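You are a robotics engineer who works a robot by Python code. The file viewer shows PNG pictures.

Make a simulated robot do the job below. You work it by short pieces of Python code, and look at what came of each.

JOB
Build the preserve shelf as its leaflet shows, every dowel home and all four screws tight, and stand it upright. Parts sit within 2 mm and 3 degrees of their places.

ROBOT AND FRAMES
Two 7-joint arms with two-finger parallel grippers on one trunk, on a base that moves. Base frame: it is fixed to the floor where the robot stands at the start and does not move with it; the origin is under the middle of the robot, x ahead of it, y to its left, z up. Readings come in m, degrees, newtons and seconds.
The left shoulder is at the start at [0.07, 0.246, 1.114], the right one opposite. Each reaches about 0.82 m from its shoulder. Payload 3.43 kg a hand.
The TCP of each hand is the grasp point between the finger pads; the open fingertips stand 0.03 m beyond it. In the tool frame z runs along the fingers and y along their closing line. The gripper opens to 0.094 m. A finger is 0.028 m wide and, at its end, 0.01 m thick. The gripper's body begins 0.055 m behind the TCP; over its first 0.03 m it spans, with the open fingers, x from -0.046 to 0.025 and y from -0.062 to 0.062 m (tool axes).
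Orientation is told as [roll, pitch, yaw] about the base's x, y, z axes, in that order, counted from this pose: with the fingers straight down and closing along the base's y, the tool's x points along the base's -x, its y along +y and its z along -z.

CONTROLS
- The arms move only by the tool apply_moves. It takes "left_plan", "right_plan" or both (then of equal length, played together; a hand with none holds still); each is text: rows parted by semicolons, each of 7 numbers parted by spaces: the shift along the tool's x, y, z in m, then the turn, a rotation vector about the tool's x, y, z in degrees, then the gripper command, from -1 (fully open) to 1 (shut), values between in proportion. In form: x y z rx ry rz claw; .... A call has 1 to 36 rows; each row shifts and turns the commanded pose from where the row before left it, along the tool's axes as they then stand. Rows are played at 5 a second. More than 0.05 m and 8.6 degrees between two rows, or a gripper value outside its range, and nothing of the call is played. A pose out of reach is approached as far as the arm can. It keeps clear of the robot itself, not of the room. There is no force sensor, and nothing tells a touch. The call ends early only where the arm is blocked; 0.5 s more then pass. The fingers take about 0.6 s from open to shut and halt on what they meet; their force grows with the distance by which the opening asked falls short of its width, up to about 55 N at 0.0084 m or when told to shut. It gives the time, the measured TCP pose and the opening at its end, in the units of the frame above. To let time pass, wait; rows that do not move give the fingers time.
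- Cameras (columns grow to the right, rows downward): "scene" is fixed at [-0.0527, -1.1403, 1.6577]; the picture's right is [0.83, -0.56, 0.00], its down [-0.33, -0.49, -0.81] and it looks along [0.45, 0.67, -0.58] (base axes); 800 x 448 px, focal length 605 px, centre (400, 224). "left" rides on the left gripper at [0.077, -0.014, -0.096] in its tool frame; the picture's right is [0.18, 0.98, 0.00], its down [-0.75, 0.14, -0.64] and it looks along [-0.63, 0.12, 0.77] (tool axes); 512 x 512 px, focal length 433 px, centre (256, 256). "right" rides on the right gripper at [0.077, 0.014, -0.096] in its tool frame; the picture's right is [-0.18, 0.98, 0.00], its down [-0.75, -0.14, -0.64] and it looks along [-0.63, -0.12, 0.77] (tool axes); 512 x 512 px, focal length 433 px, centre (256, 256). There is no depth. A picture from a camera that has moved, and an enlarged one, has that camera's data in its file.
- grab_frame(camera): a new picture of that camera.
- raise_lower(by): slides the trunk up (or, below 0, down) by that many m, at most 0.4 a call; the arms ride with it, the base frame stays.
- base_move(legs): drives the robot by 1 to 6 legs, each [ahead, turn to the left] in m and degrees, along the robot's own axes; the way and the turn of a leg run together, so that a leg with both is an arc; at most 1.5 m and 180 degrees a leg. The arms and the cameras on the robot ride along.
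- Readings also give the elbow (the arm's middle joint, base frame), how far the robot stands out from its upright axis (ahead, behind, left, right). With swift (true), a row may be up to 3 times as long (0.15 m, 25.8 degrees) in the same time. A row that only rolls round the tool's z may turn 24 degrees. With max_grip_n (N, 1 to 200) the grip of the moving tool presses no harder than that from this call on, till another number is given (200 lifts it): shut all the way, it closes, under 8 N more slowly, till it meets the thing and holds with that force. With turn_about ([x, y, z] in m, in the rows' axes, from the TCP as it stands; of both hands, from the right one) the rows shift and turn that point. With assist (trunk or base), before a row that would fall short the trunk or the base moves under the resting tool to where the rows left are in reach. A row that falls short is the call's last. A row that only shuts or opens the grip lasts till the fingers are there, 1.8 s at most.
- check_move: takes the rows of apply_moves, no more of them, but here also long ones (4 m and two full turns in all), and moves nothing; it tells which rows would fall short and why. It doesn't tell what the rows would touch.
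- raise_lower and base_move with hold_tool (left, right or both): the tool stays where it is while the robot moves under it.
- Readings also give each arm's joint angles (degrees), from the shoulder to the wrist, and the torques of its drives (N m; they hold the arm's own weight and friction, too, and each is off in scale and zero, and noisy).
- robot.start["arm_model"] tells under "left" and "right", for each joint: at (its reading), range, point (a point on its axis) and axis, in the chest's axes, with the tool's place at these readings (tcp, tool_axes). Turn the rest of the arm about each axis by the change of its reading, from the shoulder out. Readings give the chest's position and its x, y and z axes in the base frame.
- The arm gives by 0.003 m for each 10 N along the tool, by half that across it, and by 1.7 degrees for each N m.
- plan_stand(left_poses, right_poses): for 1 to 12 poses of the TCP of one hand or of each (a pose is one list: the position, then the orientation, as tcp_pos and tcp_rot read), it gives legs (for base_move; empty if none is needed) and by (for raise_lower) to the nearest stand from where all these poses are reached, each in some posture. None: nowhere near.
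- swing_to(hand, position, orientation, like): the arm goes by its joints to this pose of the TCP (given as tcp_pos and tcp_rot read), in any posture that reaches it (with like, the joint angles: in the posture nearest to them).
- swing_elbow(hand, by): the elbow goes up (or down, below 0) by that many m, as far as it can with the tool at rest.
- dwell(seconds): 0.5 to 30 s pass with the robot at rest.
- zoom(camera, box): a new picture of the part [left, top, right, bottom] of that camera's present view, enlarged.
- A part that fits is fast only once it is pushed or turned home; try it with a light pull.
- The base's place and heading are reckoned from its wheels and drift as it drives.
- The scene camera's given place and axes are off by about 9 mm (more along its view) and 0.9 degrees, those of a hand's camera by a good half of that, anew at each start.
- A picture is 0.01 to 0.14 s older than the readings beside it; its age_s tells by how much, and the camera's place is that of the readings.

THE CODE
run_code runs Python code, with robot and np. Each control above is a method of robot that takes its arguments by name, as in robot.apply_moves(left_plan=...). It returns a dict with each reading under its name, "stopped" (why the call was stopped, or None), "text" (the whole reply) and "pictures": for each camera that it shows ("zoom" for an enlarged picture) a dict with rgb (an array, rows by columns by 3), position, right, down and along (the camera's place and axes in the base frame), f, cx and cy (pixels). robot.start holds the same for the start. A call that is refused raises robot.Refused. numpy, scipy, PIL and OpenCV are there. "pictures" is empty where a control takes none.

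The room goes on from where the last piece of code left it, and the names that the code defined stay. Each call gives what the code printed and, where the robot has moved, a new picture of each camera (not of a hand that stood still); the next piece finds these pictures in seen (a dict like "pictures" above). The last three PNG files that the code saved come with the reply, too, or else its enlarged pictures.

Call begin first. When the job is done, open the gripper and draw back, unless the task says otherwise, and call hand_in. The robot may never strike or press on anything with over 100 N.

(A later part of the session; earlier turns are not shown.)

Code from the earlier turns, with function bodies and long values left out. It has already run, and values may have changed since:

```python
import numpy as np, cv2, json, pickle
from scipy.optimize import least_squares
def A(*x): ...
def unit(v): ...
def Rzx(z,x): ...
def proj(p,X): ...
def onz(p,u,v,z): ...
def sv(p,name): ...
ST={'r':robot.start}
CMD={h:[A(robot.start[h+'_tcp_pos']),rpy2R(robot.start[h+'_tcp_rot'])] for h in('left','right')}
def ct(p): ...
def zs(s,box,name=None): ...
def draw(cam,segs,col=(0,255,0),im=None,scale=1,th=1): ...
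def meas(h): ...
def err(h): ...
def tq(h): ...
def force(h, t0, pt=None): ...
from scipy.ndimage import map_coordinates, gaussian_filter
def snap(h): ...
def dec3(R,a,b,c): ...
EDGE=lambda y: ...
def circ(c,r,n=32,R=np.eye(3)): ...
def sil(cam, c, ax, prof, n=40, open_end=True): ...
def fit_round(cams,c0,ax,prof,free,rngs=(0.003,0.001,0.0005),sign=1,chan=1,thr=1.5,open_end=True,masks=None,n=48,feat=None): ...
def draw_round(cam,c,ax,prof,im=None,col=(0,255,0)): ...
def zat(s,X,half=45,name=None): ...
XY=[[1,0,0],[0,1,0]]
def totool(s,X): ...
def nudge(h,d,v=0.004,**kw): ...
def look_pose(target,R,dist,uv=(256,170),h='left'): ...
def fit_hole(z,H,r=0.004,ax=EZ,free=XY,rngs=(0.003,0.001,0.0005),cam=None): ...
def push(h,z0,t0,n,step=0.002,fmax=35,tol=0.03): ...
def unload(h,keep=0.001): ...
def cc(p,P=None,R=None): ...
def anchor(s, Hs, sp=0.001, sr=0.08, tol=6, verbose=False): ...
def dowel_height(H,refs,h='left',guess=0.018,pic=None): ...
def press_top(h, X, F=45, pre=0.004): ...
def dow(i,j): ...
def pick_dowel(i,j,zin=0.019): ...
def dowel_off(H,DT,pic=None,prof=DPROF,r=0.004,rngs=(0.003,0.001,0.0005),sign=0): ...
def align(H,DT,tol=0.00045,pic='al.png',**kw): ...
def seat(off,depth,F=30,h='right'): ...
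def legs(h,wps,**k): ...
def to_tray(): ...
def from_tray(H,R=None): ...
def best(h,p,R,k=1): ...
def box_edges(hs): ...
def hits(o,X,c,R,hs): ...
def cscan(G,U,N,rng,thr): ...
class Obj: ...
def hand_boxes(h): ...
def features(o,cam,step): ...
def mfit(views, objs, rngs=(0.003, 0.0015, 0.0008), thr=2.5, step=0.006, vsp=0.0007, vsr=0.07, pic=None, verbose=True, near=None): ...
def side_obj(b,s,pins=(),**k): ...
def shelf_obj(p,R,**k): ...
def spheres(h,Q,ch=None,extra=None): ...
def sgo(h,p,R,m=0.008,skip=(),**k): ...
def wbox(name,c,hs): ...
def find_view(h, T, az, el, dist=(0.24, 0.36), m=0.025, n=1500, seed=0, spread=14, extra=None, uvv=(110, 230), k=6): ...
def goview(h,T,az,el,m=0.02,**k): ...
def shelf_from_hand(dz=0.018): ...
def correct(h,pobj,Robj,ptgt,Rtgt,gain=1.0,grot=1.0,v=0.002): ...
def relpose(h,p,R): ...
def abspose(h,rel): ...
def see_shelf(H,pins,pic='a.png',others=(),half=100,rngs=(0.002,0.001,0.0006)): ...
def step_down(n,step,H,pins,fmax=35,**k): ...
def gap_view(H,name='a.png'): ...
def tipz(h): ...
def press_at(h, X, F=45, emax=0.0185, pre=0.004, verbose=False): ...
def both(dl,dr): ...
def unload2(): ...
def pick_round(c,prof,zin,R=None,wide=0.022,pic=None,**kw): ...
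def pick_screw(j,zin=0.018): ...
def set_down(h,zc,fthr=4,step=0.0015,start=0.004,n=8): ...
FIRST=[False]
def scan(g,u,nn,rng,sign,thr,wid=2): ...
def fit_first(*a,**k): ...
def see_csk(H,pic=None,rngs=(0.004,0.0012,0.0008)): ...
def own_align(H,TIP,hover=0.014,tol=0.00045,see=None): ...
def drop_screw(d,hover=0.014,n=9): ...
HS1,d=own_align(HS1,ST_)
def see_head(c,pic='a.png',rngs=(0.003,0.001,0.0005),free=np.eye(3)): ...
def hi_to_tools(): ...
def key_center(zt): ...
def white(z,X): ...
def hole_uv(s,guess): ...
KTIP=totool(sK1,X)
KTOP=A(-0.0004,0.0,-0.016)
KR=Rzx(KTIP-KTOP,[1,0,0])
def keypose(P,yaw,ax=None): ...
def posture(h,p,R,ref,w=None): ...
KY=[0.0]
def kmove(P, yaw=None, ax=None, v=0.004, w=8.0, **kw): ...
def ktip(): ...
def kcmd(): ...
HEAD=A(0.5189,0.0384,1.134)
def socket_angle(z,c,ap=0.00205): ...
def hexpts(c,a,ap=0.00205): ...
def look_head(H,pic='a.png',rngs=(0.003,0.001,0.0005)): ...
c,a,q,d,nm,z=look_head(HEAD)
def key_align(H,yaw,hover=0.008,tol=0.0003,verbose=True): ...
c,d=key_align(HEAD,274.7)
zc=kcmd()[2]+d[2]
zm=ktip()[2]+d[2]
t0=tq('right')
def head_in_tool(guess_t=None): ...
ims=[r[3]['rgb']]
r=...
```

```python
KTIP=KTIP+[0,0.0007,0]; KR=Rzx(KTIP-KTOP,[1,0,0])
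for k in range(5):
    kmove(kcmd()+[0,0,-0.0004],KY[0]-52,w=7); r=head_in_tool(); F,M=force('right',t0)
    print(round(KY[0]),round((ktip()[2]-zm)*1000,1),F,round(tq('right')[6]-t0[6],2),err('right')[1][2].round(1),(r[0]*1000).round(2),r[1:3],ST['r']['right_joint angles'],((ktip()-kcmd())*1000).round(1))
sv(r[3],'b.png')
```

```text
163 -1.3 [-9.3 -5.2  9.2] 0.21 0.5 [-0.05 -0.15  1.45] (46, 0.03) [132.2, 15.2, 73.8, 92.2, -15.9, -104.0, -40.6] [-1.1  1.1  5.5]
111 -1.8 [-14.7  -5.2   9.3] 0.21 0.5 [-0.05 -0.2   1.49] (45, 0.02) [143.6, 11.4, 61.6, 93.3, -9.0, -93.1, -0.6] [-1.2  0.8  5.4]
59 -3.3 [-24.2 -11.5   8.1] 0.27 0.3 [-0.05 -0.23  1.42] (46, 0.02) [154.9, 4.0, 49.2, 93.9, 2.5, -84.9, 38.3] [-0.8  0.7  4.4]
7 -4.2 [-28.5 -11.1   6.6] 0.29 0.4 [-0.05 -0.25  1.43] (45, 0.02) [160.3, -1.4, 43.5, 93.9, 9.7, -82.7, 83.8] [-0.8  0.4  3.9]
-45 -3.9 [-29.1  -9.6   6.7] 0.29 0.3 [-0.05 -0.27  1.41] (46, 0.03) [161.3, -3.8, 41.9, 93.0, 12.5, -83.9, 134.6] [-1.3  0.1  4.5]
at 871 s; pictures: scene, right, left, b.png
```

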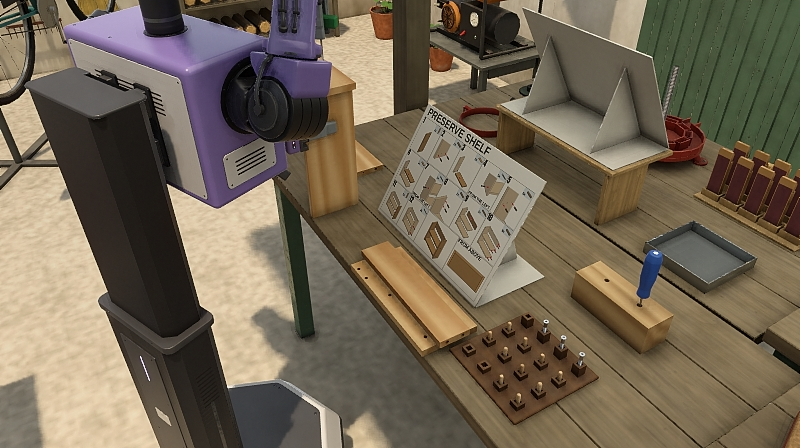

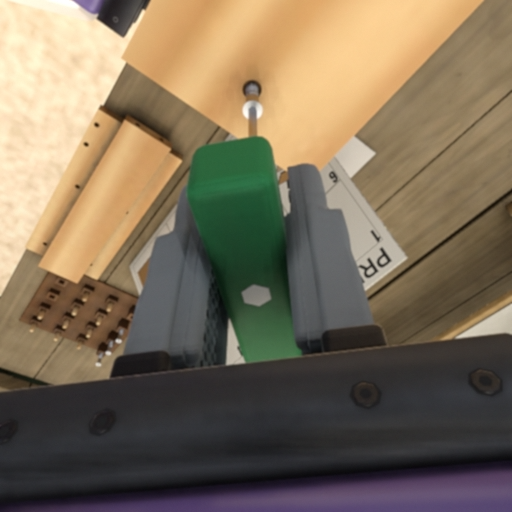

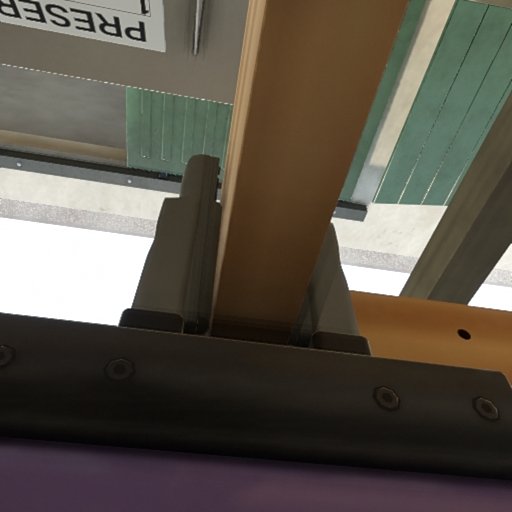

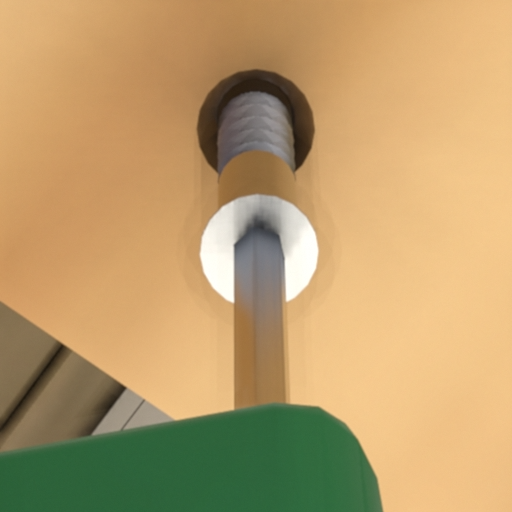

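```python
KD=0.00145; PITCH=0.0032
def tip_update(off):
    global KTIP,KR
    KTIP=KTIP-KR[:,1]*off[1]; KR=Rzx(KTIP-KTOP,[1,0,0])
def key_out(h=0.012):
    H=ktip()+[0,0,KD]; P=kcmd(); kmove([P[0],P[1],H[2]-KD],KY[0]+1,v=0.003); kmove([P[0],P[1],H[2]+h],v=0.003); return H
def key_in(H,ymax,verbose=False):
    kmove(H+[0,0,0.017],ymax-30,v=0.002); c,a,q,d,nm,z=look_head(H,None)
    yaw=a+60*np.floor((ymax-a)/60); c,d=key_align(H,yaw,verbose=verbose)
    zc=kcmd()[2]+d[2]; zm=ktip()[2]+d[2]; t0=tq('right'); P=kcmd()
    kmove([P[0],P[1],zc+0.001],v=0.002); kmove([P[0],P[1],zc-0.0065],v=0.001); r=head_in_tool()
    print(' in: socket %.1f q %.2f yaw %.0f'%(a,q,yaw),'d',(d*1000).round(1),'depth',round((zm-ktip()[2])*1000,1),(r[0]*1000).round(2),r[1:3],force('right',t0)[0]); sv(r[3],'in.png')
    if abs(r[0][1])>0.0006 or r[0][2]<KD-0.0008: raise RuntimeError('not seated')
    tip_update(r[0]); return t0
def key_turn(t0,ymin,ztop,tmax=0.8):
    while KY[0]>ymin+0.5:
        rem=ktip()[2]+KD-ztop; step=min(KY[0]-ymin,120 if rem>0.005 else 40 if rem>0.0025 else 15)
        ez=err('right')[0][2]*1e-3; dz=-PITCH*step/360+np.clip((ez-0.0055)*0.4,-0.001,0.001)
        kmove(kcmd()+[0,0,dz],KY[0]-step,w=8 if step>20 else 4); T=tq('right')[6]-t0[6]
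        if T>tmax: break
    r=head_in_tool(); print(' turned to %.0f head above %.1f T %.2f'%(KY[0],(ktip()[2]+KD-ztop)*1000,T),err('right')[0].round(1),(r[0]*1000).round(2),ST['r']['right_joint angles']); sv(r[3],'b.png'); return T,r
H=key_out(); print(H); t0=key_in(H,315,True); T,r=key_turn(t0,-60,HS1[2])
```

```text
[0.5182 0.0379 1.131 ]
  d [ 0.11  0.51 -7.99] (45, 0.02)
  d [-0.16  0.47 -7.91] (44, 0.03)
  d [-0.23  0.5  -7.91] (46, 0.02)
  d [-0.57 -0.23 -7.98] (45, 0.02)
  d [ 0.66 -0.49 -7.84] (46, 0.03)
  d [-0.18 -0.5  -7.85] (45, 0.02)
 in: socket 19.2 q 1.50 yaw 259 d [-0.2 -0.5 -7.9] depth 0.6 [-0.05 -0.42  1.32] (45, 0.02) [ 1.   2.7 10.5]
 turned to -60 head above 24.3 T 0.38 [ 1.  -1.6  5.4] [-0.05 -0.05  1.22] [163.3, -6.6, 39.1, 92.9, 16.9, -83.3, 145.3]
at 901 s; pictures: scene, right, left, a.png, in.png, b.png
```

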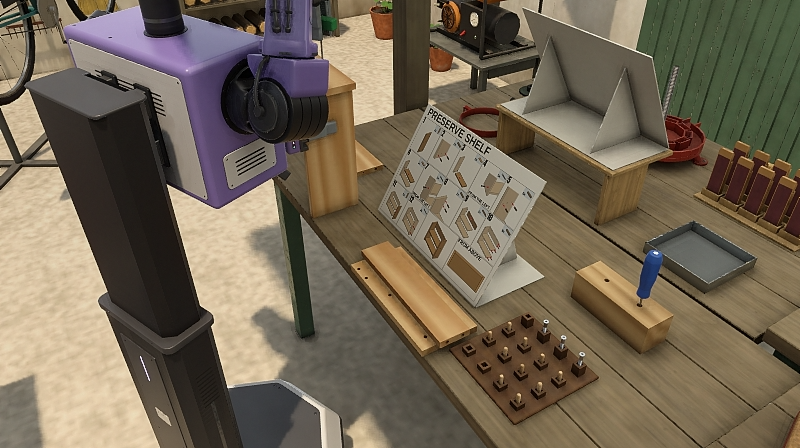

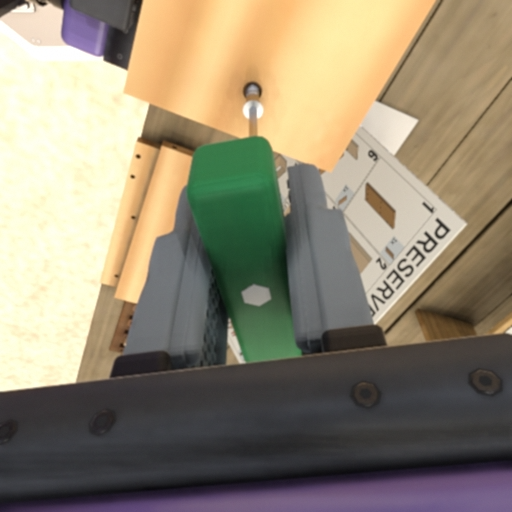

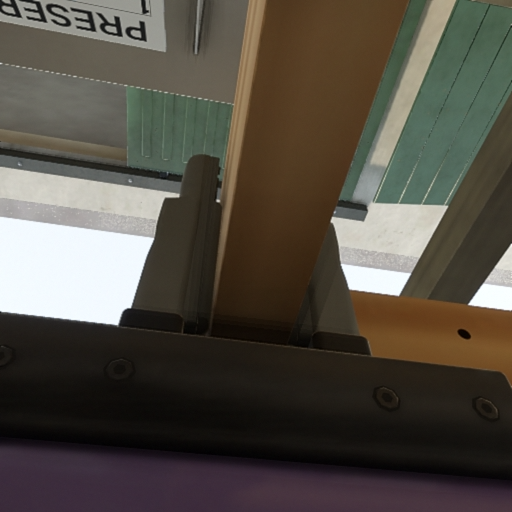

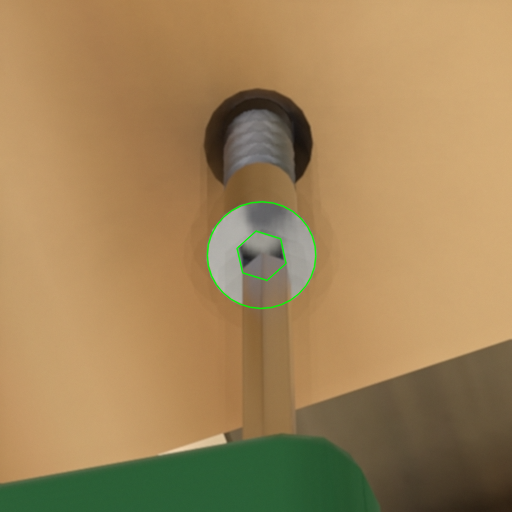

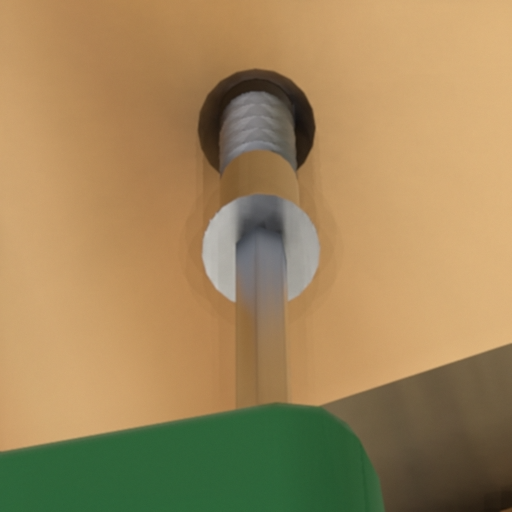

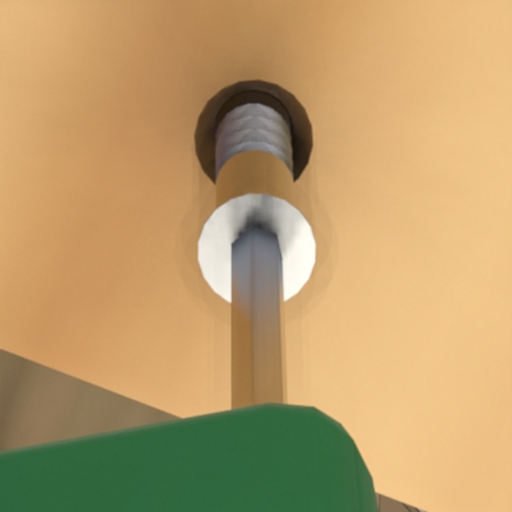

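```python
PITCH=0.003
def key_in(H,ymax,verbose=False):
    kmove(H+[0,0,0.017],ymax-25,v=0.002); c,a,q,d,nm,z=look_head(H,None)
    yaw=a+60*np.floor((ymax-a)/60); c,d=key_align(H,yaw,tol=0.0005,verbose=verbose)
    zc=kcmd()[2]+d[2]; zm=ktip()[2]+d[2]; t0=tq('right'); P=kcmd()
    kmove([P[0],P[1],zc+0.001],v=0.002); kmove([P[0],P[1],zc-0.0065],v=0.001); r=head_in_tool()
    print(' in: socket %.1f q %.2f yaw %.0f'%(a,q,yaw),'d',(d*1000).round(1),'depth',round((zm-ktip()[2])*1000,1),(r[0]*1000).round(2),r[1:3],force('right',t0)[0]); sv(r[3],'a.png')
    if abs(r[0][1])>0.0007 or r[0][2]<KD-0.0008: raise RuntimeError('not seated')
    tip_update(r[0]); return t0
for k in range(3):
    H=key_out(); t0=key_in(H,322); T,r=key_turn(t0,-60,HS1[2],tmax=1.0); print('   w',ST['r']['right_width'],ST['r']['left_width'],err('left'))
    if T>1.0: break
```

```text
in: socket 4.4 q 1.41 yaw 304 d [-0.2 -0.1 -7.9] depth 2.7 [-0.05 -0.15  1.18] (45, 0.02) [ 0.8 -4.1  9. ]
 turned to -60 head above 20.7 T 0.38 [-0.5 -1.9  5.2] [-0.05 -0.01  1.21] [162.8, -6.7, 39.3, 92.9, 16.3, -83.2, 145.5]
   w 0.0255 0.0203 (array([0.1176, 0.5959, 2.0671]), array([ 0.1253, -0.323 , -0.5267]))
 in: socket 4.3 q 1.43 yaw 304 d [ 0.1 -0.3 -7.9] depth 1.1 [-0.05 -0.07  1.13] (47, 0.02) [ 0.6 -1.2 12.2]
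 turned to -60 head above 18.7 T 0.62 [-0.6  0.1  5.7] [-0.05 -0.03  1.14] [162.0, -5.7, 40.1, 93.4, 14.6, -82.6, 146.5]
   w 0.0255 0.0202 (array([-0.115 ,  0.2792,  2.7005]), array([ 0.1776, -0.2995, -0.458 ]))
 in: socket 4.0 q 1.42 yaw 304 d [ 0.  -0.2 -7.3] depth 2.9 [-0.05 -0.06  1.04] (48, 0.03) [ 0.6 -5.   6.2]
 turned to -60 head above 15.5 T 0.66 [ 0.2 -0.3  5.7] [-0.05 -0.01  1.03] [163.5, -7.9, 38.4, 93.7, 17.3, -81.7, 144.2]
   w 0.0254 0.0203 (array([0.065 , 0.5949, 2.4553]), array([ 0.1298, -0.2382, -0.8817]))
at 988 s; pictures: scene, right, left, a.png, b.png
```

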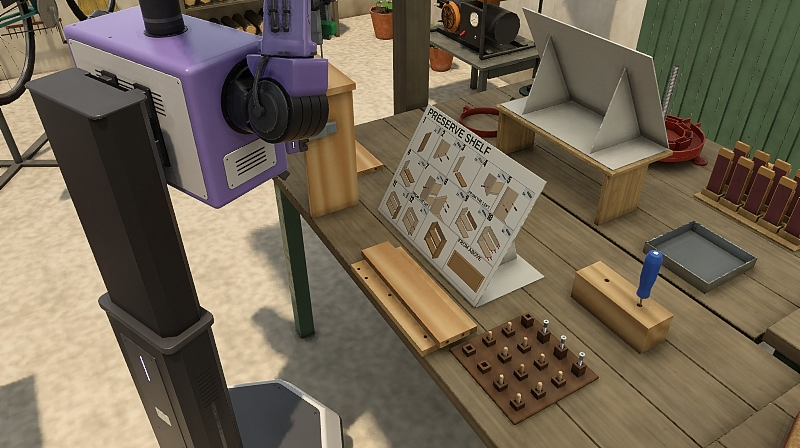

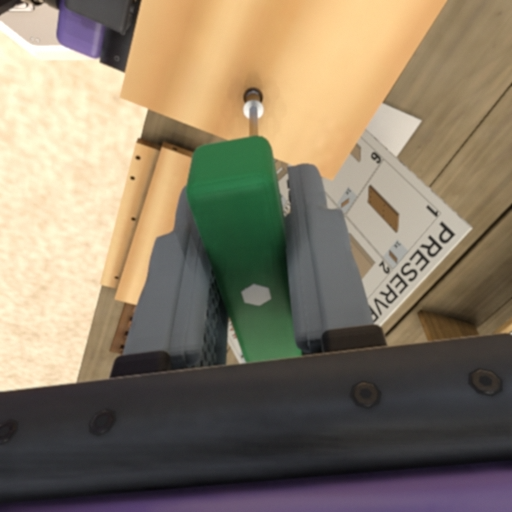

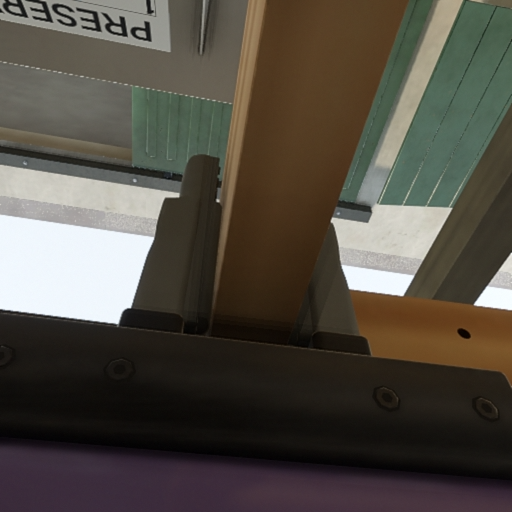

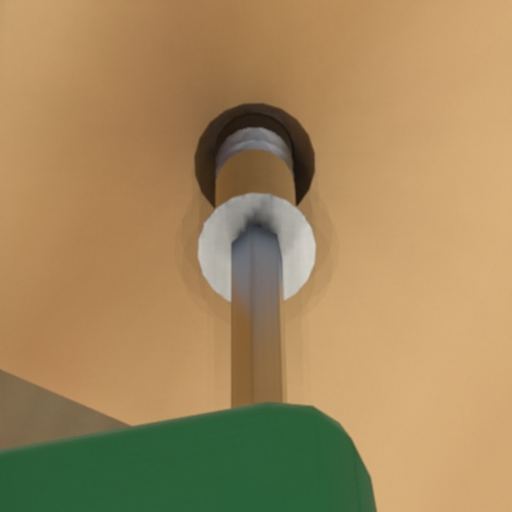

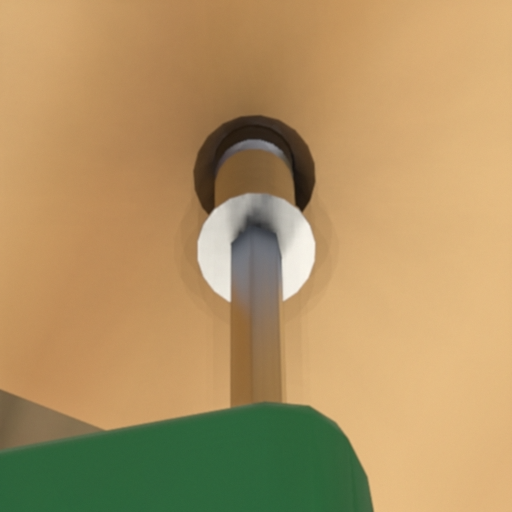

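```python
def tip_update(off):
    global KTIP,KR
    KTIP=KTIP-KR[:,1]*off[1]+KR[:,0]*np.clip(KD-off[2],-0.0006,0.0006)*0.35; KR=Rzx(KTIP-KTOP,[1,0,0])
for k in range(3):
    H=key_out(); t0=key_in(H,322); T,r=key_turn(t0,-60,HS1[2],tmax=1.3); print('   w',ST['r']['right_width'],ST['r']['left_width'],err('left'))
    if T>1.3: break
```

```text
in: socket 4.5 q 1.36 yaw 304 d [ 0.3  0.3 -8.2] depth 1.3 [-0.05 -0.03  1.05] (48, 0.03) [ 1.7 -0.4  9.4]
 turned to -60 head above 11.3 T 0.78 [-1.5 -0.6  4.9] [-0.05 -0.01  1.37] [162.3, -7.0, 39.4, 93.7, 15.5, -81.8, 145.1]
   w 0.0251 0.0203 (array([-0.1334,  0.8127,  2.2396]), array([ 0.0968, -0.3067, -1.0581]))
 in: socket 6.1 q 1.46 yaw 306 d [ 0.2  0.1 -7.7] depth 0.2 [-0.05 -0.03  1.34] (44, 0.03) [-0.7  2.4 11.9]
 turned to -60 head above 9.3 T 0.79 [ 0.6 -1.   5.5] [-0.05  0.02  1.43] [163.3, -8.6, 37.7, 93.9, 17.8, -81.0, 142.9]
   w 0.0256 0.0203 (array([0.3741, 0.9625, 2.0949]), array([ 0.1107, -0.2517, -0.9986]))
 in: socket 5.5 q 1.39 yaw 305 d [ 0.  -0.3 -7.9] depth 2.1 [-0.05  0.02  1.34] (43, 0.03) [ 0.8 -0.2  8.2]
 turned to -60 head above 6.1 T 0.90 [-0.2 -0.1  5.3] [-0.05 -0.02  1.38] [162.3, -8.0, 38.7, 94.0, 15.9, -80.8, 143.9]
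   w 0.0253 0.0203 (array([-0.2898,  0.1329,  2.1838]), array([-0.0174, -0.2066, -1.4705]))
at 1075 s; pictures: scene, right, left, a.png, b.png
```

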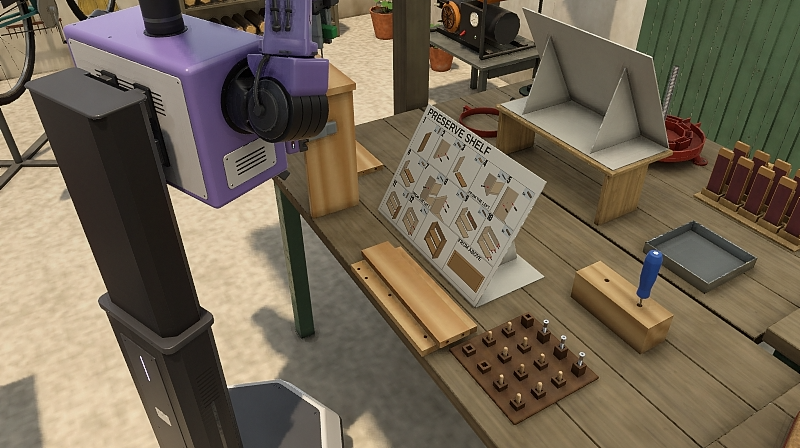

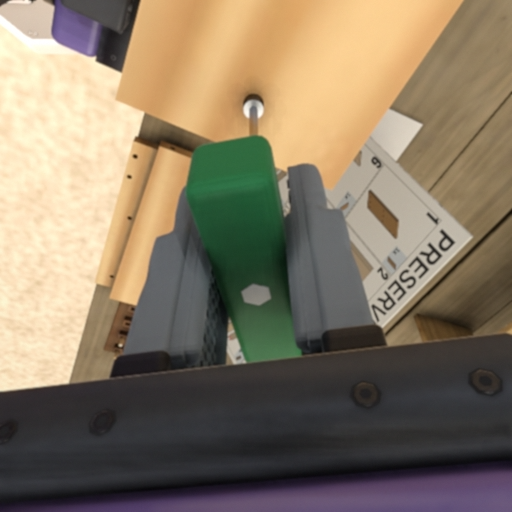

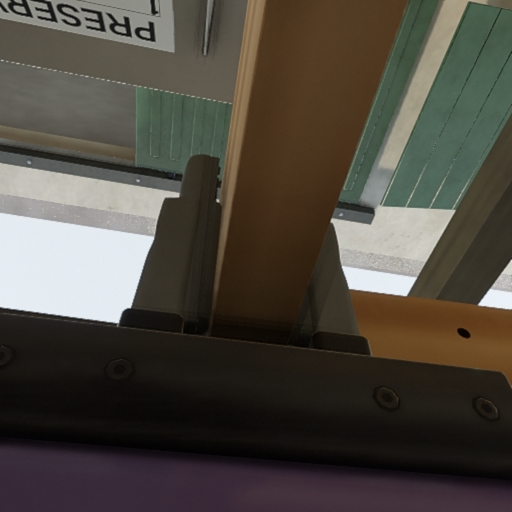

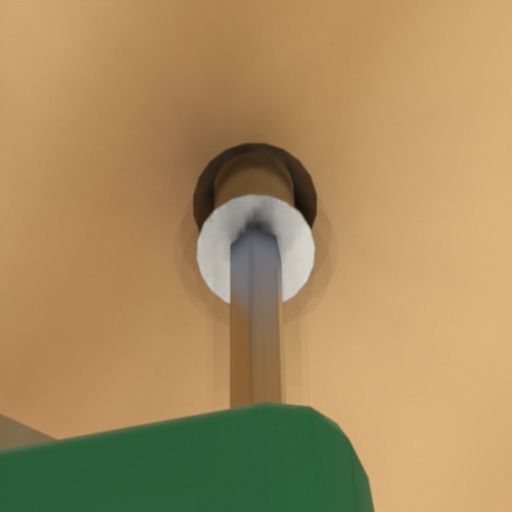

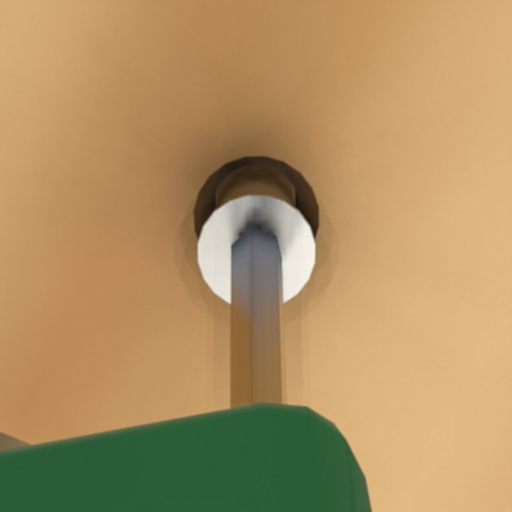

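```python
def head_above(r,guess):
    off,n,m,z=r; cam=ct(z); c=KTIP-KR@off; g=gaussian_filter(z['rgb'][...,0].astype(float),1.0); h=guess
    for rng in (18,6):
        pts=[]
        for a in np.radians(np.linspace(-65,65,19)):
            e=KR@A(np.cos(a),np.sin(a),0); X=c+KR[:,2]*h+e*0.00543; u=proj(cam,X); nn=unit(proj(cam,X-e*1e-4)-u)
            FIRST[0]=True
            try: q=scan(g,u,nn,rng,-1,3.0)
            finally: FIRST[0]=False
            if q is not None: pts.append((e,q,nn))
        if len(pts)<6: return None
        f=lambda x:[(proj(cam,c+KR[:,2]*x[0]*1e-3+KR[:,1]*x[1]*1e-3+e*0.00543)-q)@nn for e,q,nn in pts]
        h=least_squares(f,[h*1e3,0],loss='cauchy').x[0]*1e-3
    return h
print(head_above(r,0.008))
def key_turn(t0,ymin,ztop,tmax=0.8,fine=False):
    log=[]
    while KY[0]>ymin+0.5:
        rem=ktip()[2]+KD-ztop; step=min(KY[0]-ymin,120 if rem>0.005 else 40 if rem>0.002 else 12)
        ez=err('right')[0][2]*1e-3; dz=-PITCH*step/360+np.clip((ez-0.0058)*0.4,-0.001,0.001)
        kmove(kcmd()+[0,0,dz],KY[0]-step,w=8 if step>20 else 4); T=tq('right')[6]-t0[6]; log.append((round(KY[0]),round(float(T),2)))
        if T>tmax: break
    r=head_in_tool(); rem=ktip()[2]+KD-ztop; ha=head_above(r,rem) if rem<0.012 else None
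    print(' turned to %.0f head above %.1f T %.2f'%(KY[0],rem*1000,T),'pic',ha and round(ha*1000,1),err('right')[0].round(1),(r[0]*1000).round(2),'q7',ST['r']['right_joint angles'][6],log if len(log)>4 else ''); sv(r[3],'b.png'); return T,r
ZTOP=HS1[2]-0.0015
for k in range(2):
    H=key_out(); t0=key_in(H,322); T,r=key_turn(t0,-60,ZTOP,tmax=1.4); print('   w',ST['r']['right_width'],ST['r']['left_width'],err('left'))
    if T>1.4: break
```

```text
0.007433307925101427
 in: socket 6.1 q 1.44 yaw 306 d [ 0.3  0.2 -8.8] depth 1.5 [-0.05 -0.02  1.35] (46, 0.03) [ 0.8 -3.1 10.4]
 turned to -60 head above 3.7 T 0.97 pic 4.4 [0.7 1.1 5.7] [-0.05  0.02  1.4 ] q7 144.3 [(186, 0.91), (66, 1.03), (26, 1.09), (-14, 1.04), (-54, 0.91), (-60, 0.97)]
   w 0.0255 0.0203 (array([0.3481, 1.569 , 1.2622]), array([-0.0933, -0.2745, -1.4457]))
 in: socket 5.7 q 1.42 yaw 306 d [ 0.   0.1 -8.4] depth 0.8 [-0.05  0.01  1.41] (45, 0.04) [ 1.2 -0.8 11.5]
 turned to -60 head above 1.6 T 1.04 pic 1.3 [0.1 0.1 5.9] [-0.05  0.01  1.49] q7 142.4 [(266, 1.03), (226, 0.9), (186, 0.99), (146, 0.98), (106, 1.1), (66, 1.13), (26, 1.11), (-14, 1.07), (-26, 1.13), (-38, 1.12), (-60, 1.04)]
   w 0.0257 0.0203 (array([-0.1606,  0.6134,  2.7958]), array([-0.2725, -0.2877, -1.627 ]))
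at 1138 s; pictures: scene, right, left, a.png, b.png
```

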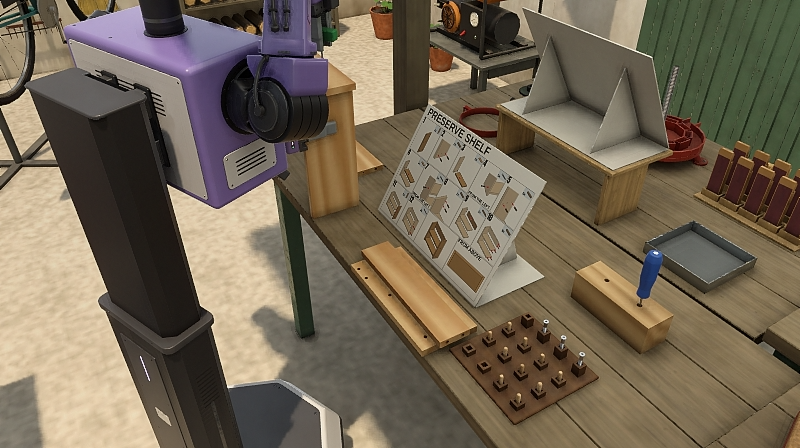

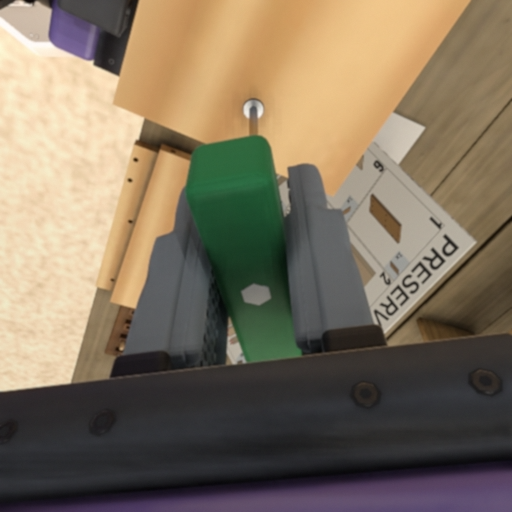

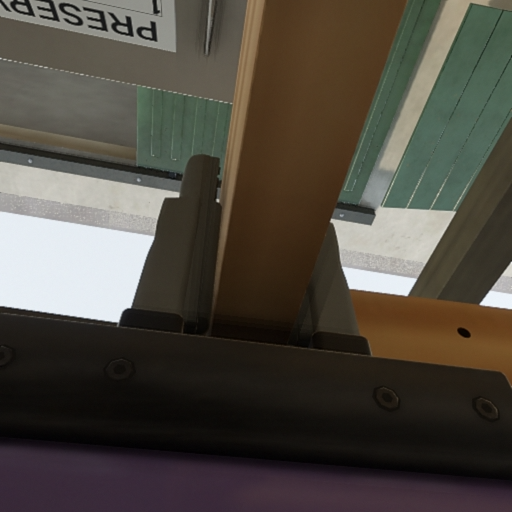

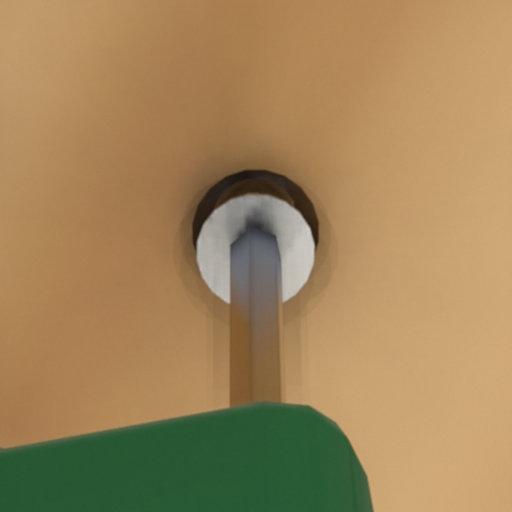

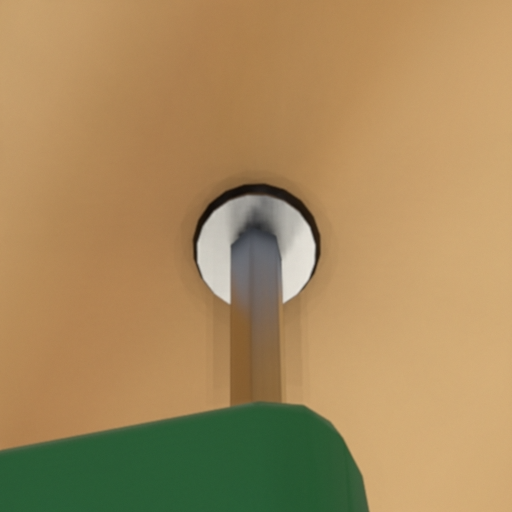

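```python
def key_final(t0,ymin=-60,tmax=1.6,step=8):
    log=[]
    while KY[0]>ymin+0.5:
        ez=err('right')[0][2]*1e-3; dz=-PITCH*step/360+np.clip((ez-0.007)*0.3,-0.0007,0.0007)
        kmove(kcmd()+[0,0,dz],KY[0]-step,w=4); T=tq('right')[6]-t0[6]; log.append((round(KY[0]),round(float(T),2),round(float(err('left')[1][2]),1),round(ST['r']['right_width']*1000,1)))
        if T>tmax: break
    r=head_in_tool(); print(log); print('pic',head_above(r,0.0),r[0]*1000); sv(r[3],'b.png'); return T,r
H=key_out(); t0=key_in(H,322); T,r=key_final(t0,tmax=1.45)
```

```text
in: socket 7.5 q 1.40 yaw 307 d [ 0.2  0.1 -9.2] depth 1.5 [-0.05 -0.01  1.46] (45, 0.05) [-0.6 -2.2 10.1]
[(299, 1.16, -1.1, 25.7), (291, 1.09, -1.2, 25.7), (283, 1.16, -1.3, 25.7), (275, 0.9, -1.3, 25.7), (267, 1.19, -1.2, 25.7), (259, 1.1, -1.3, 25.7), (251, 1.12, -1.3, 25.7), (243, 1.21, -1.4, 25.7), (235, 1.11, -1.4, 25.7), (227, 1.17, -1.4, 25.7), (219, 1.12, -1.5, 25.7), (211, 1.18, -1.5, 25.7), (203, 1.19, -1.6, 25.7), (195, 1.08, -1.6, 25.7), (187, 1.19, -1.5, 25.7), (179, 1.19, -1.7, 25.7), (171, 1.19, -1.7, 25.7), (163, 1.17, -1.6, 25.7), (155, 1.25, -1.7, 25.7), (147, 1.34, -1.7, 25.7), (139, 1.38, -1.7, 25.7), (131, 1.36, -1.8, 25.7), (123, 1.3, -1.8, 25.7), (115, 1.1, -1.8, 25.7), (107, 1.42, -2.0, 25.7), (99, 1.39, -2.0, 25.4), (91, 1.43, -1.9, 25.4), (83, 1.64, -2.0, 25.4)]
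pic -0.00026767996014086655 [-0.0497 -0.2982  1.3412]
at 1181 s; pictures: scene, right, left, a.png, b.png
```

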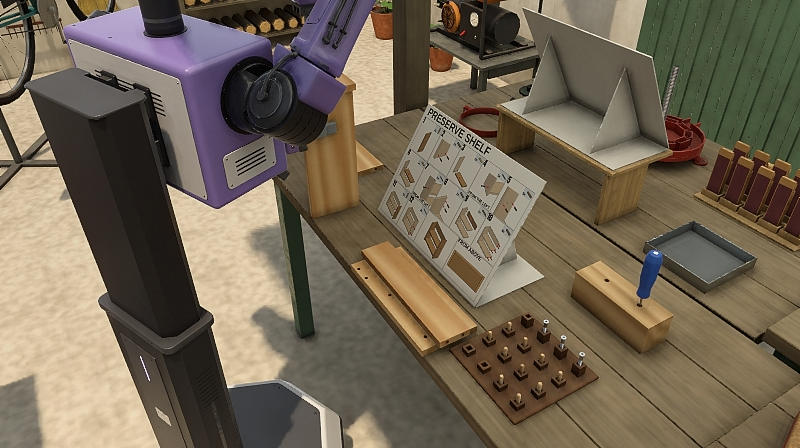

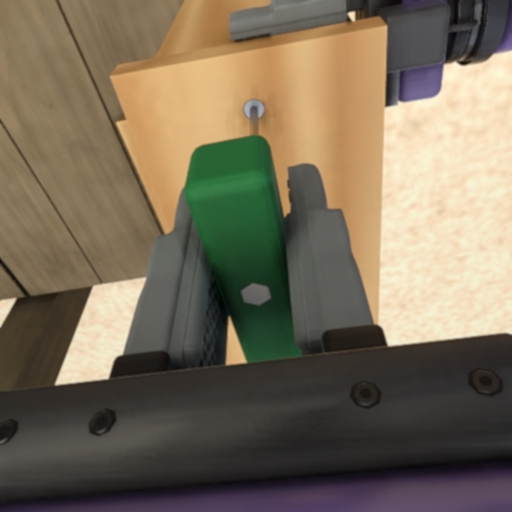

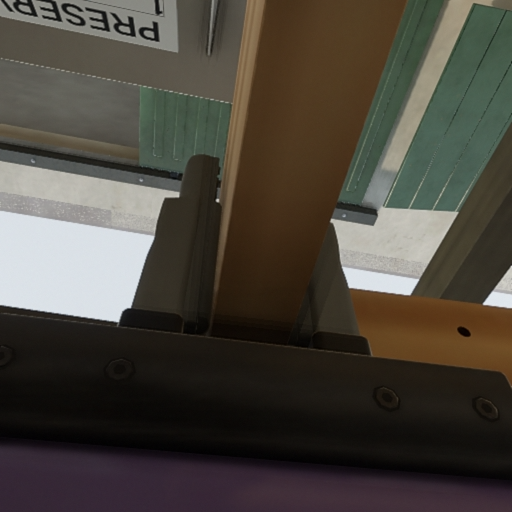

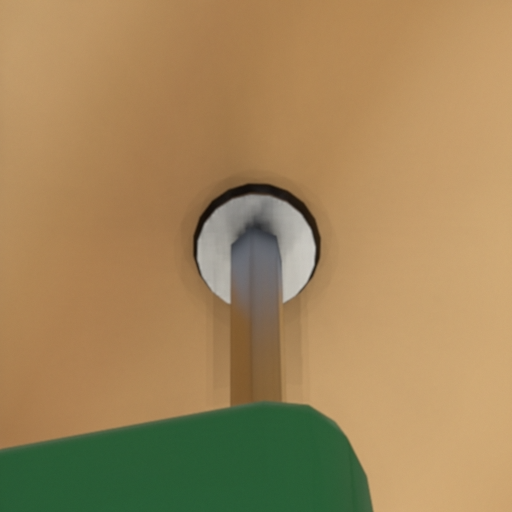

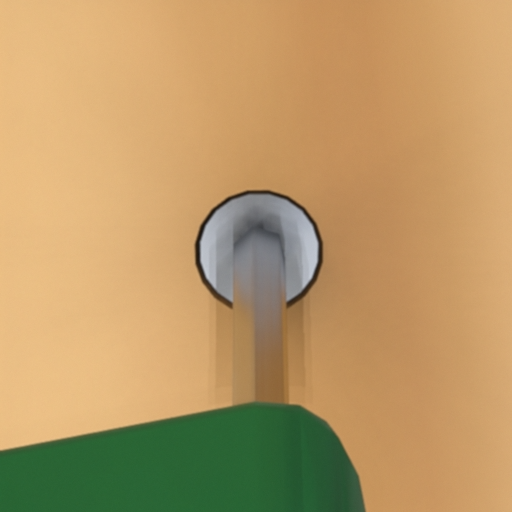

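```python
def yaw_of(h='right'):
    R=meas(h)[1]@KR; return np.degrees(np.arctan2(-R[1,0],-R[0,0]))
for k in range(6):
    kmove(None,KY[0]-3,w=2); T=tq('right')[6]-t0[6]; print(round(KY[0],1),round(yaw_of(),1),round(T,2),err('left')[1].round(1),ST['r']['right_width'],ST['r']['left_width'])
    if T>2.1: break
r=head_in_tool(); print('pic',head_above(r,0.0),r[0]*1000); sv(r[3],'b.png')
```

```text
80.5 82.9 1.66 [-0.2 -0.3 -2. ] 0.0254 0.0203
77.5 80.1 1.71 [-0.2 -0.2 -2.3] 0.0254 0.0203
74.5 77.9 2.0 [-0.1 -0.3 -2.6] 0.0255 0.0203
71.5 74.9 2.01 [-0.1 -0.2 -2.8] 0.0258 0.0203
68.5 71.8 1.97 [-0.1 -0.2 -3. ] 0.0262 0.0201
65.5 68.6 1.9 [-0.1 -0.3 -2.9] 0.027 0.0201
pic -0.00029703352248777704 [-0.0497 -0.0736 -1.4942]
at 1186 s; pictures: scene, right, left, b.png
```

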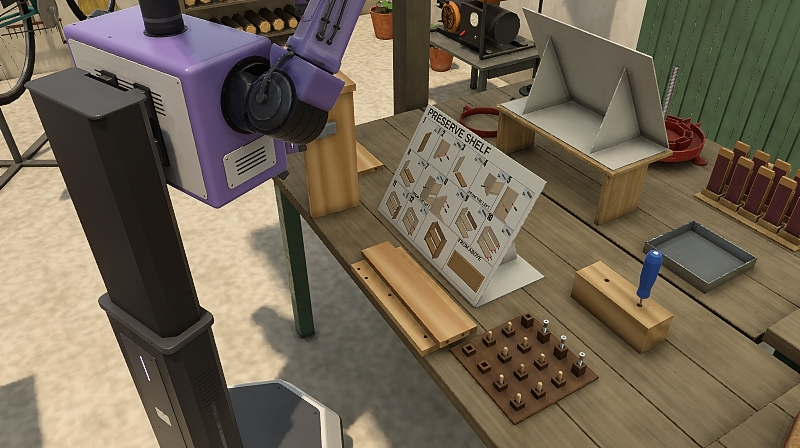

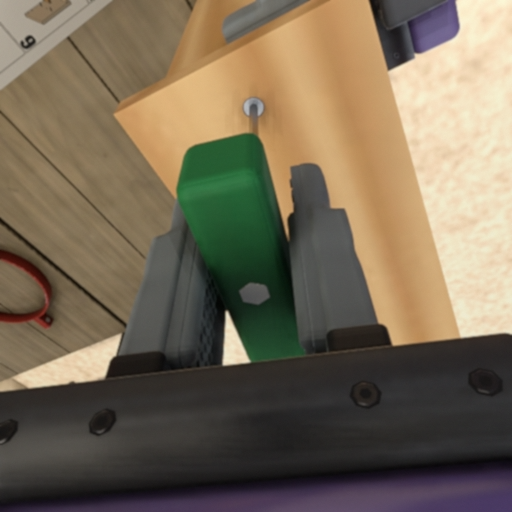

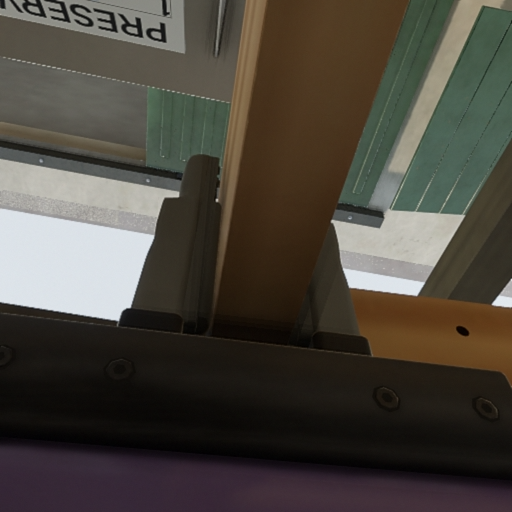

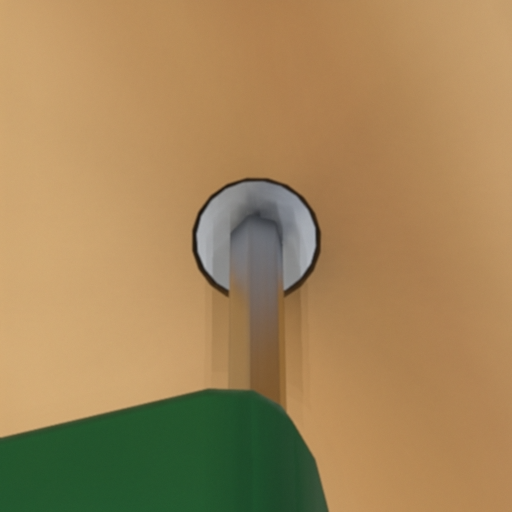

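```python
for k in range(4):
    kmove(None,KY[0]+3.5,w=2); T=tq('right')[6]-t0[6]; print(round(KY[0],1),round(yaw_of(),1),round(T,2),err('left')[1].round(1),ST['r']['right_width'])
    if T<0.25: break
H=key_out(0.018); c,a,q,d,nm,z=look_head(H); print(c,a,q,d*1000,nm)
s=snap('right'); u=proj(ct(s),KTIP); z2=zs(s,[u[0]-43,u[1]-43,u[0]+43,u[1]+43]); 
def keywire(): 
    an=np.radians(60*np.arange(7)); return KTIP+(np.c_[np.cos(an),np.sin(an),0*an]*0.00231)@KR.T
sv(draw(ct(z2),[keywire()]),'b.png')
```

```text
69.0 70.8 1.33 [-0.2 -0.3 -2.6] 0.026
72.5 72.4 0.49 [-0.  -0.3 -1.6] 0.0259
76.0 75.0 0.03 [-0.1 -0.3 -0.7] 0.0257
[0.5182 0.0383 1.1024] 18.465549628041806 1.4352781486106267 [ -2.0592  -0.3093 -17.8656] (48, 0.06)
at 1192 s; pictures: scene, right, left, a.png, b.png
```

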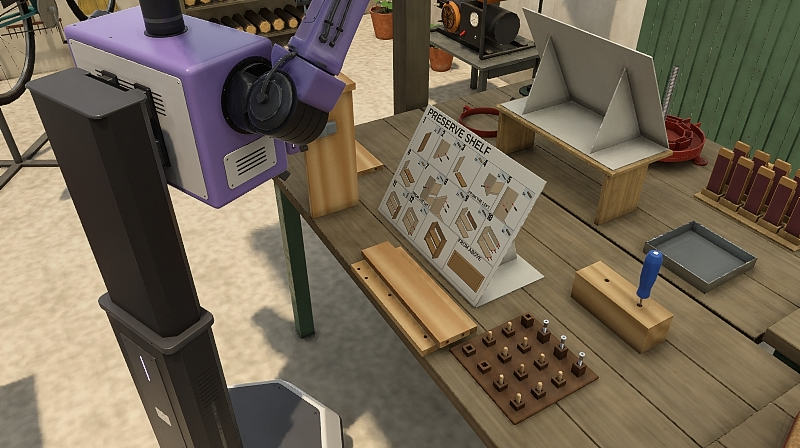

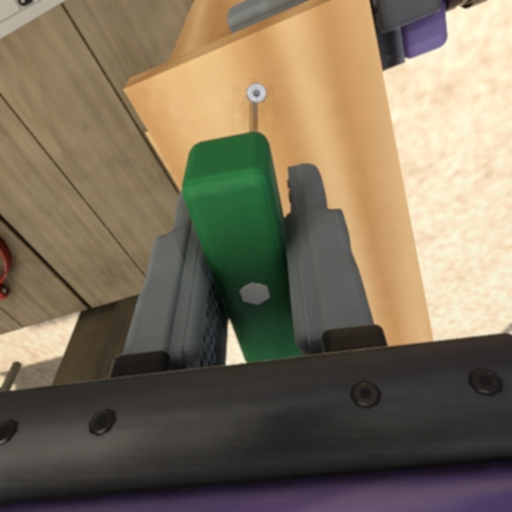

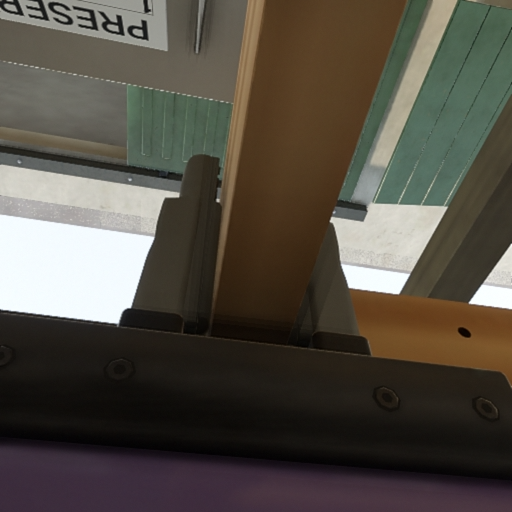

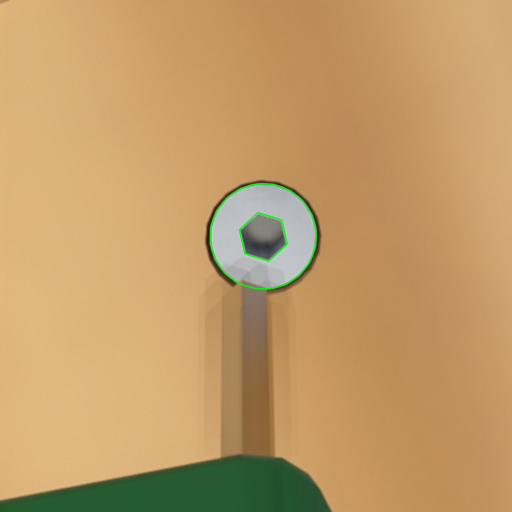

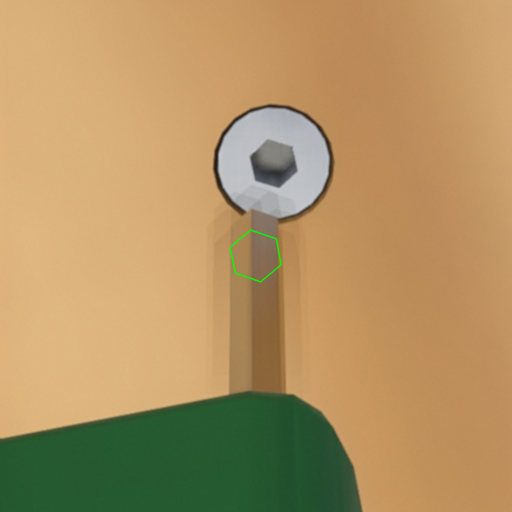

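```python
def tip_from_vertex(z,uv,zt=None):
    global KTIP,KR
    v=onz(ct(z),*uv,KTIP[2] if zt is None else zt); KTIP=v-KR[:,0]*0.00231*[1,1,0]; KR=Rzx(KTIP-KTOP,[1,0,0]); print('tip',KTIP*1000)
print(KTIP*1000); KTOP=A(0.0002,-0.0003,-0.0155); tip_from_vertex(z2,(251.5,209),0.1148)
H=A(0.5182,0.0383,1.1032)
t0=key_in(H,140,True)
log=[]
for k in range(16):
    kmove(kcmd()+[0,0,np.clip((err('right')[0][2]*1e-3-0.006)*0.3,-0.0006,0.0006)],KY[0]-3,w=2); T=tq('right')[6]-t0[6]; print(round(KY[0],1),round(yaw_of(),1),round(T,2),err('left')[1].round(1),ST['r']['right_width'],ST['r']['left_width'],err('right')[0].round(1))
    if T>2.4 or ST['r']['right_width']>0.033 or ST['r']['left_width']>0.022: break
r=head_in_tool(); print('pic',head_above(r,0.0),r[0]*1000); sv(r[3],'b.png')
```

```text
[  2.8425  -0.0996 114.3436]
tip [  4.4046   0.2784 114.8   ]
  d [ 0.14 -0.3  -8.39] (43, 0.03)
 in: socket 18.7 q 1.43 yaw 139 d [ 0.1 -0.3 -8.4] depth 3.6 [-0.06  0.04  2.52] (45, 0.07) [-0.3 -1.4  5.6]
135.7 135.2 0.1 [-0.  -0.3 -0.1] 0.0251 0.0203 [0.8 0.6 4. ]
132.7 133.7 1.13 [-0.1 -0.3 -1. ] 0.0251 0.0203 [ 1.3 -0.1  5.2]
129.7 132.1 1.66 [-0.2 -0.4 -2.1] 0.0251 0.0203 [0.7 0.6 5.6]
126.7 130.2 1.9 [-0.3 -0.3 -2.9] 0.0254 0.0203 [1.1 0.2 5.5]
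123.7 127.2 2.12 [-0.3 -0.4 -3.1] 0.0268 0.0203 [1.  0.6 5.5]
120.7 124.3 2.16 [-0.2 -0.3 -3.1] 0.0273 0.0206 [-0.2 -0.5  5.1]
117.7 121.0 2.16 [-0.2 -0.2 -3.1] 0.0277 0.0206 [0.3 0.1 4.9]
114.7 118.0 2.17 [-0.2 -0.3 -3.4] 0.0284 0.0207 [-0.5 -0.2  4.9]
111.7 115.6 2.42 [-0.2 -0.3 -3.4] 0.0288 0.0207 [-0.2  0.3  4.7]
pic -0.0002523887716080841 [-0.0613  0.4959  2.8726]
at 1207 s; pictures: scene, right, left, a.png, b.png
```

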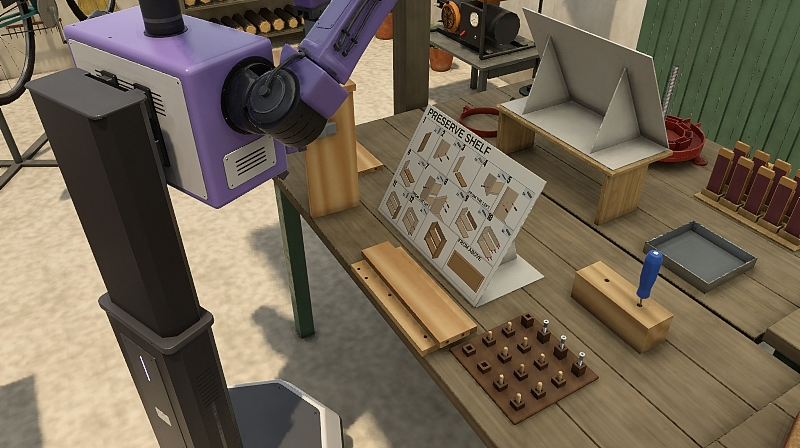

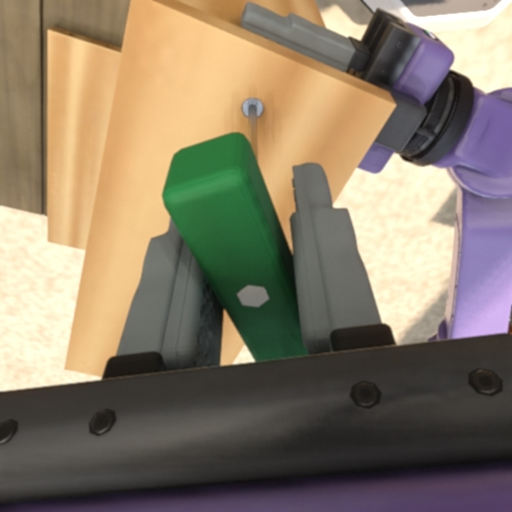

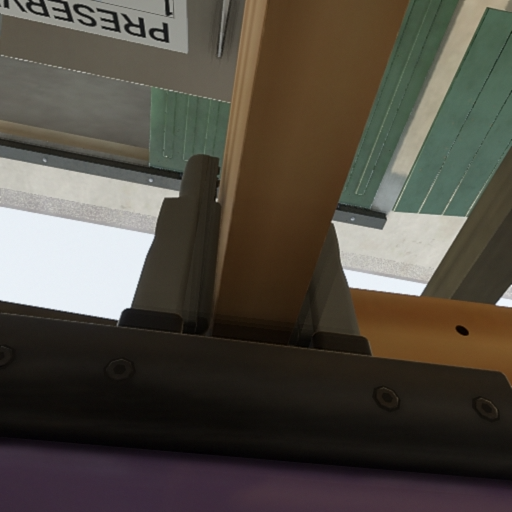

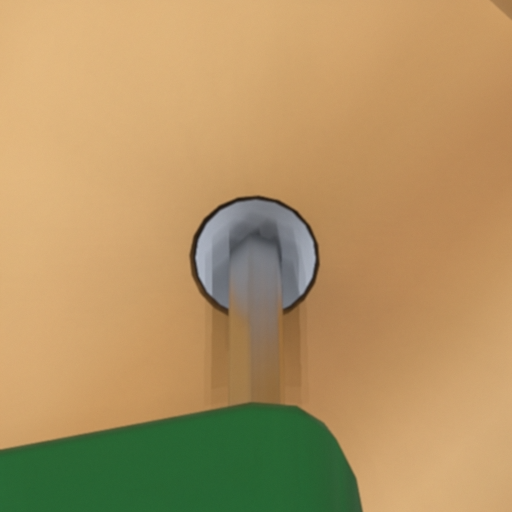

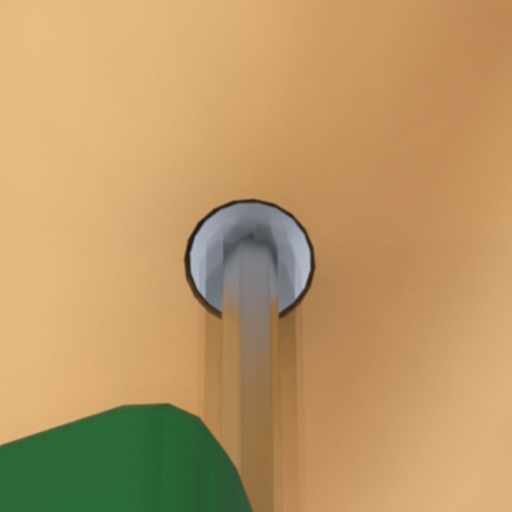

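```python
def unwind(t0):
    for k in range(12):
        kmove(None,KY[0]+3,w=2); T=tq('right')[6]-t0[6]
        if T<0.25: break
    print('unwound at',round(KY[0],1),round(T,2),ST['r']['right_width'])
KD=0.0025
unwind(t0); H=key_out(0.02); c,a,q,d,nm,z=look_head(H); print(c,a,q,d*1000,nm)
s=snap('right'); u=proj(ct(s),KTIP); z2=zs(s,[u[0]-43,u[1]-43,u[0]+43,u[1]+43]); sv(draw(ct(z2),[keywire()]),'b.png')
```

```text
unwound at 126.7 0.15 0.0258
[0.5179 0.0398 1.1003] 11.087777825967338 1.4513837426897371 [  0.7647   1.6209 -19.9722] (48, 0.12)
at 1214 s; pictures: scene, right, left, a.png, b.png
```

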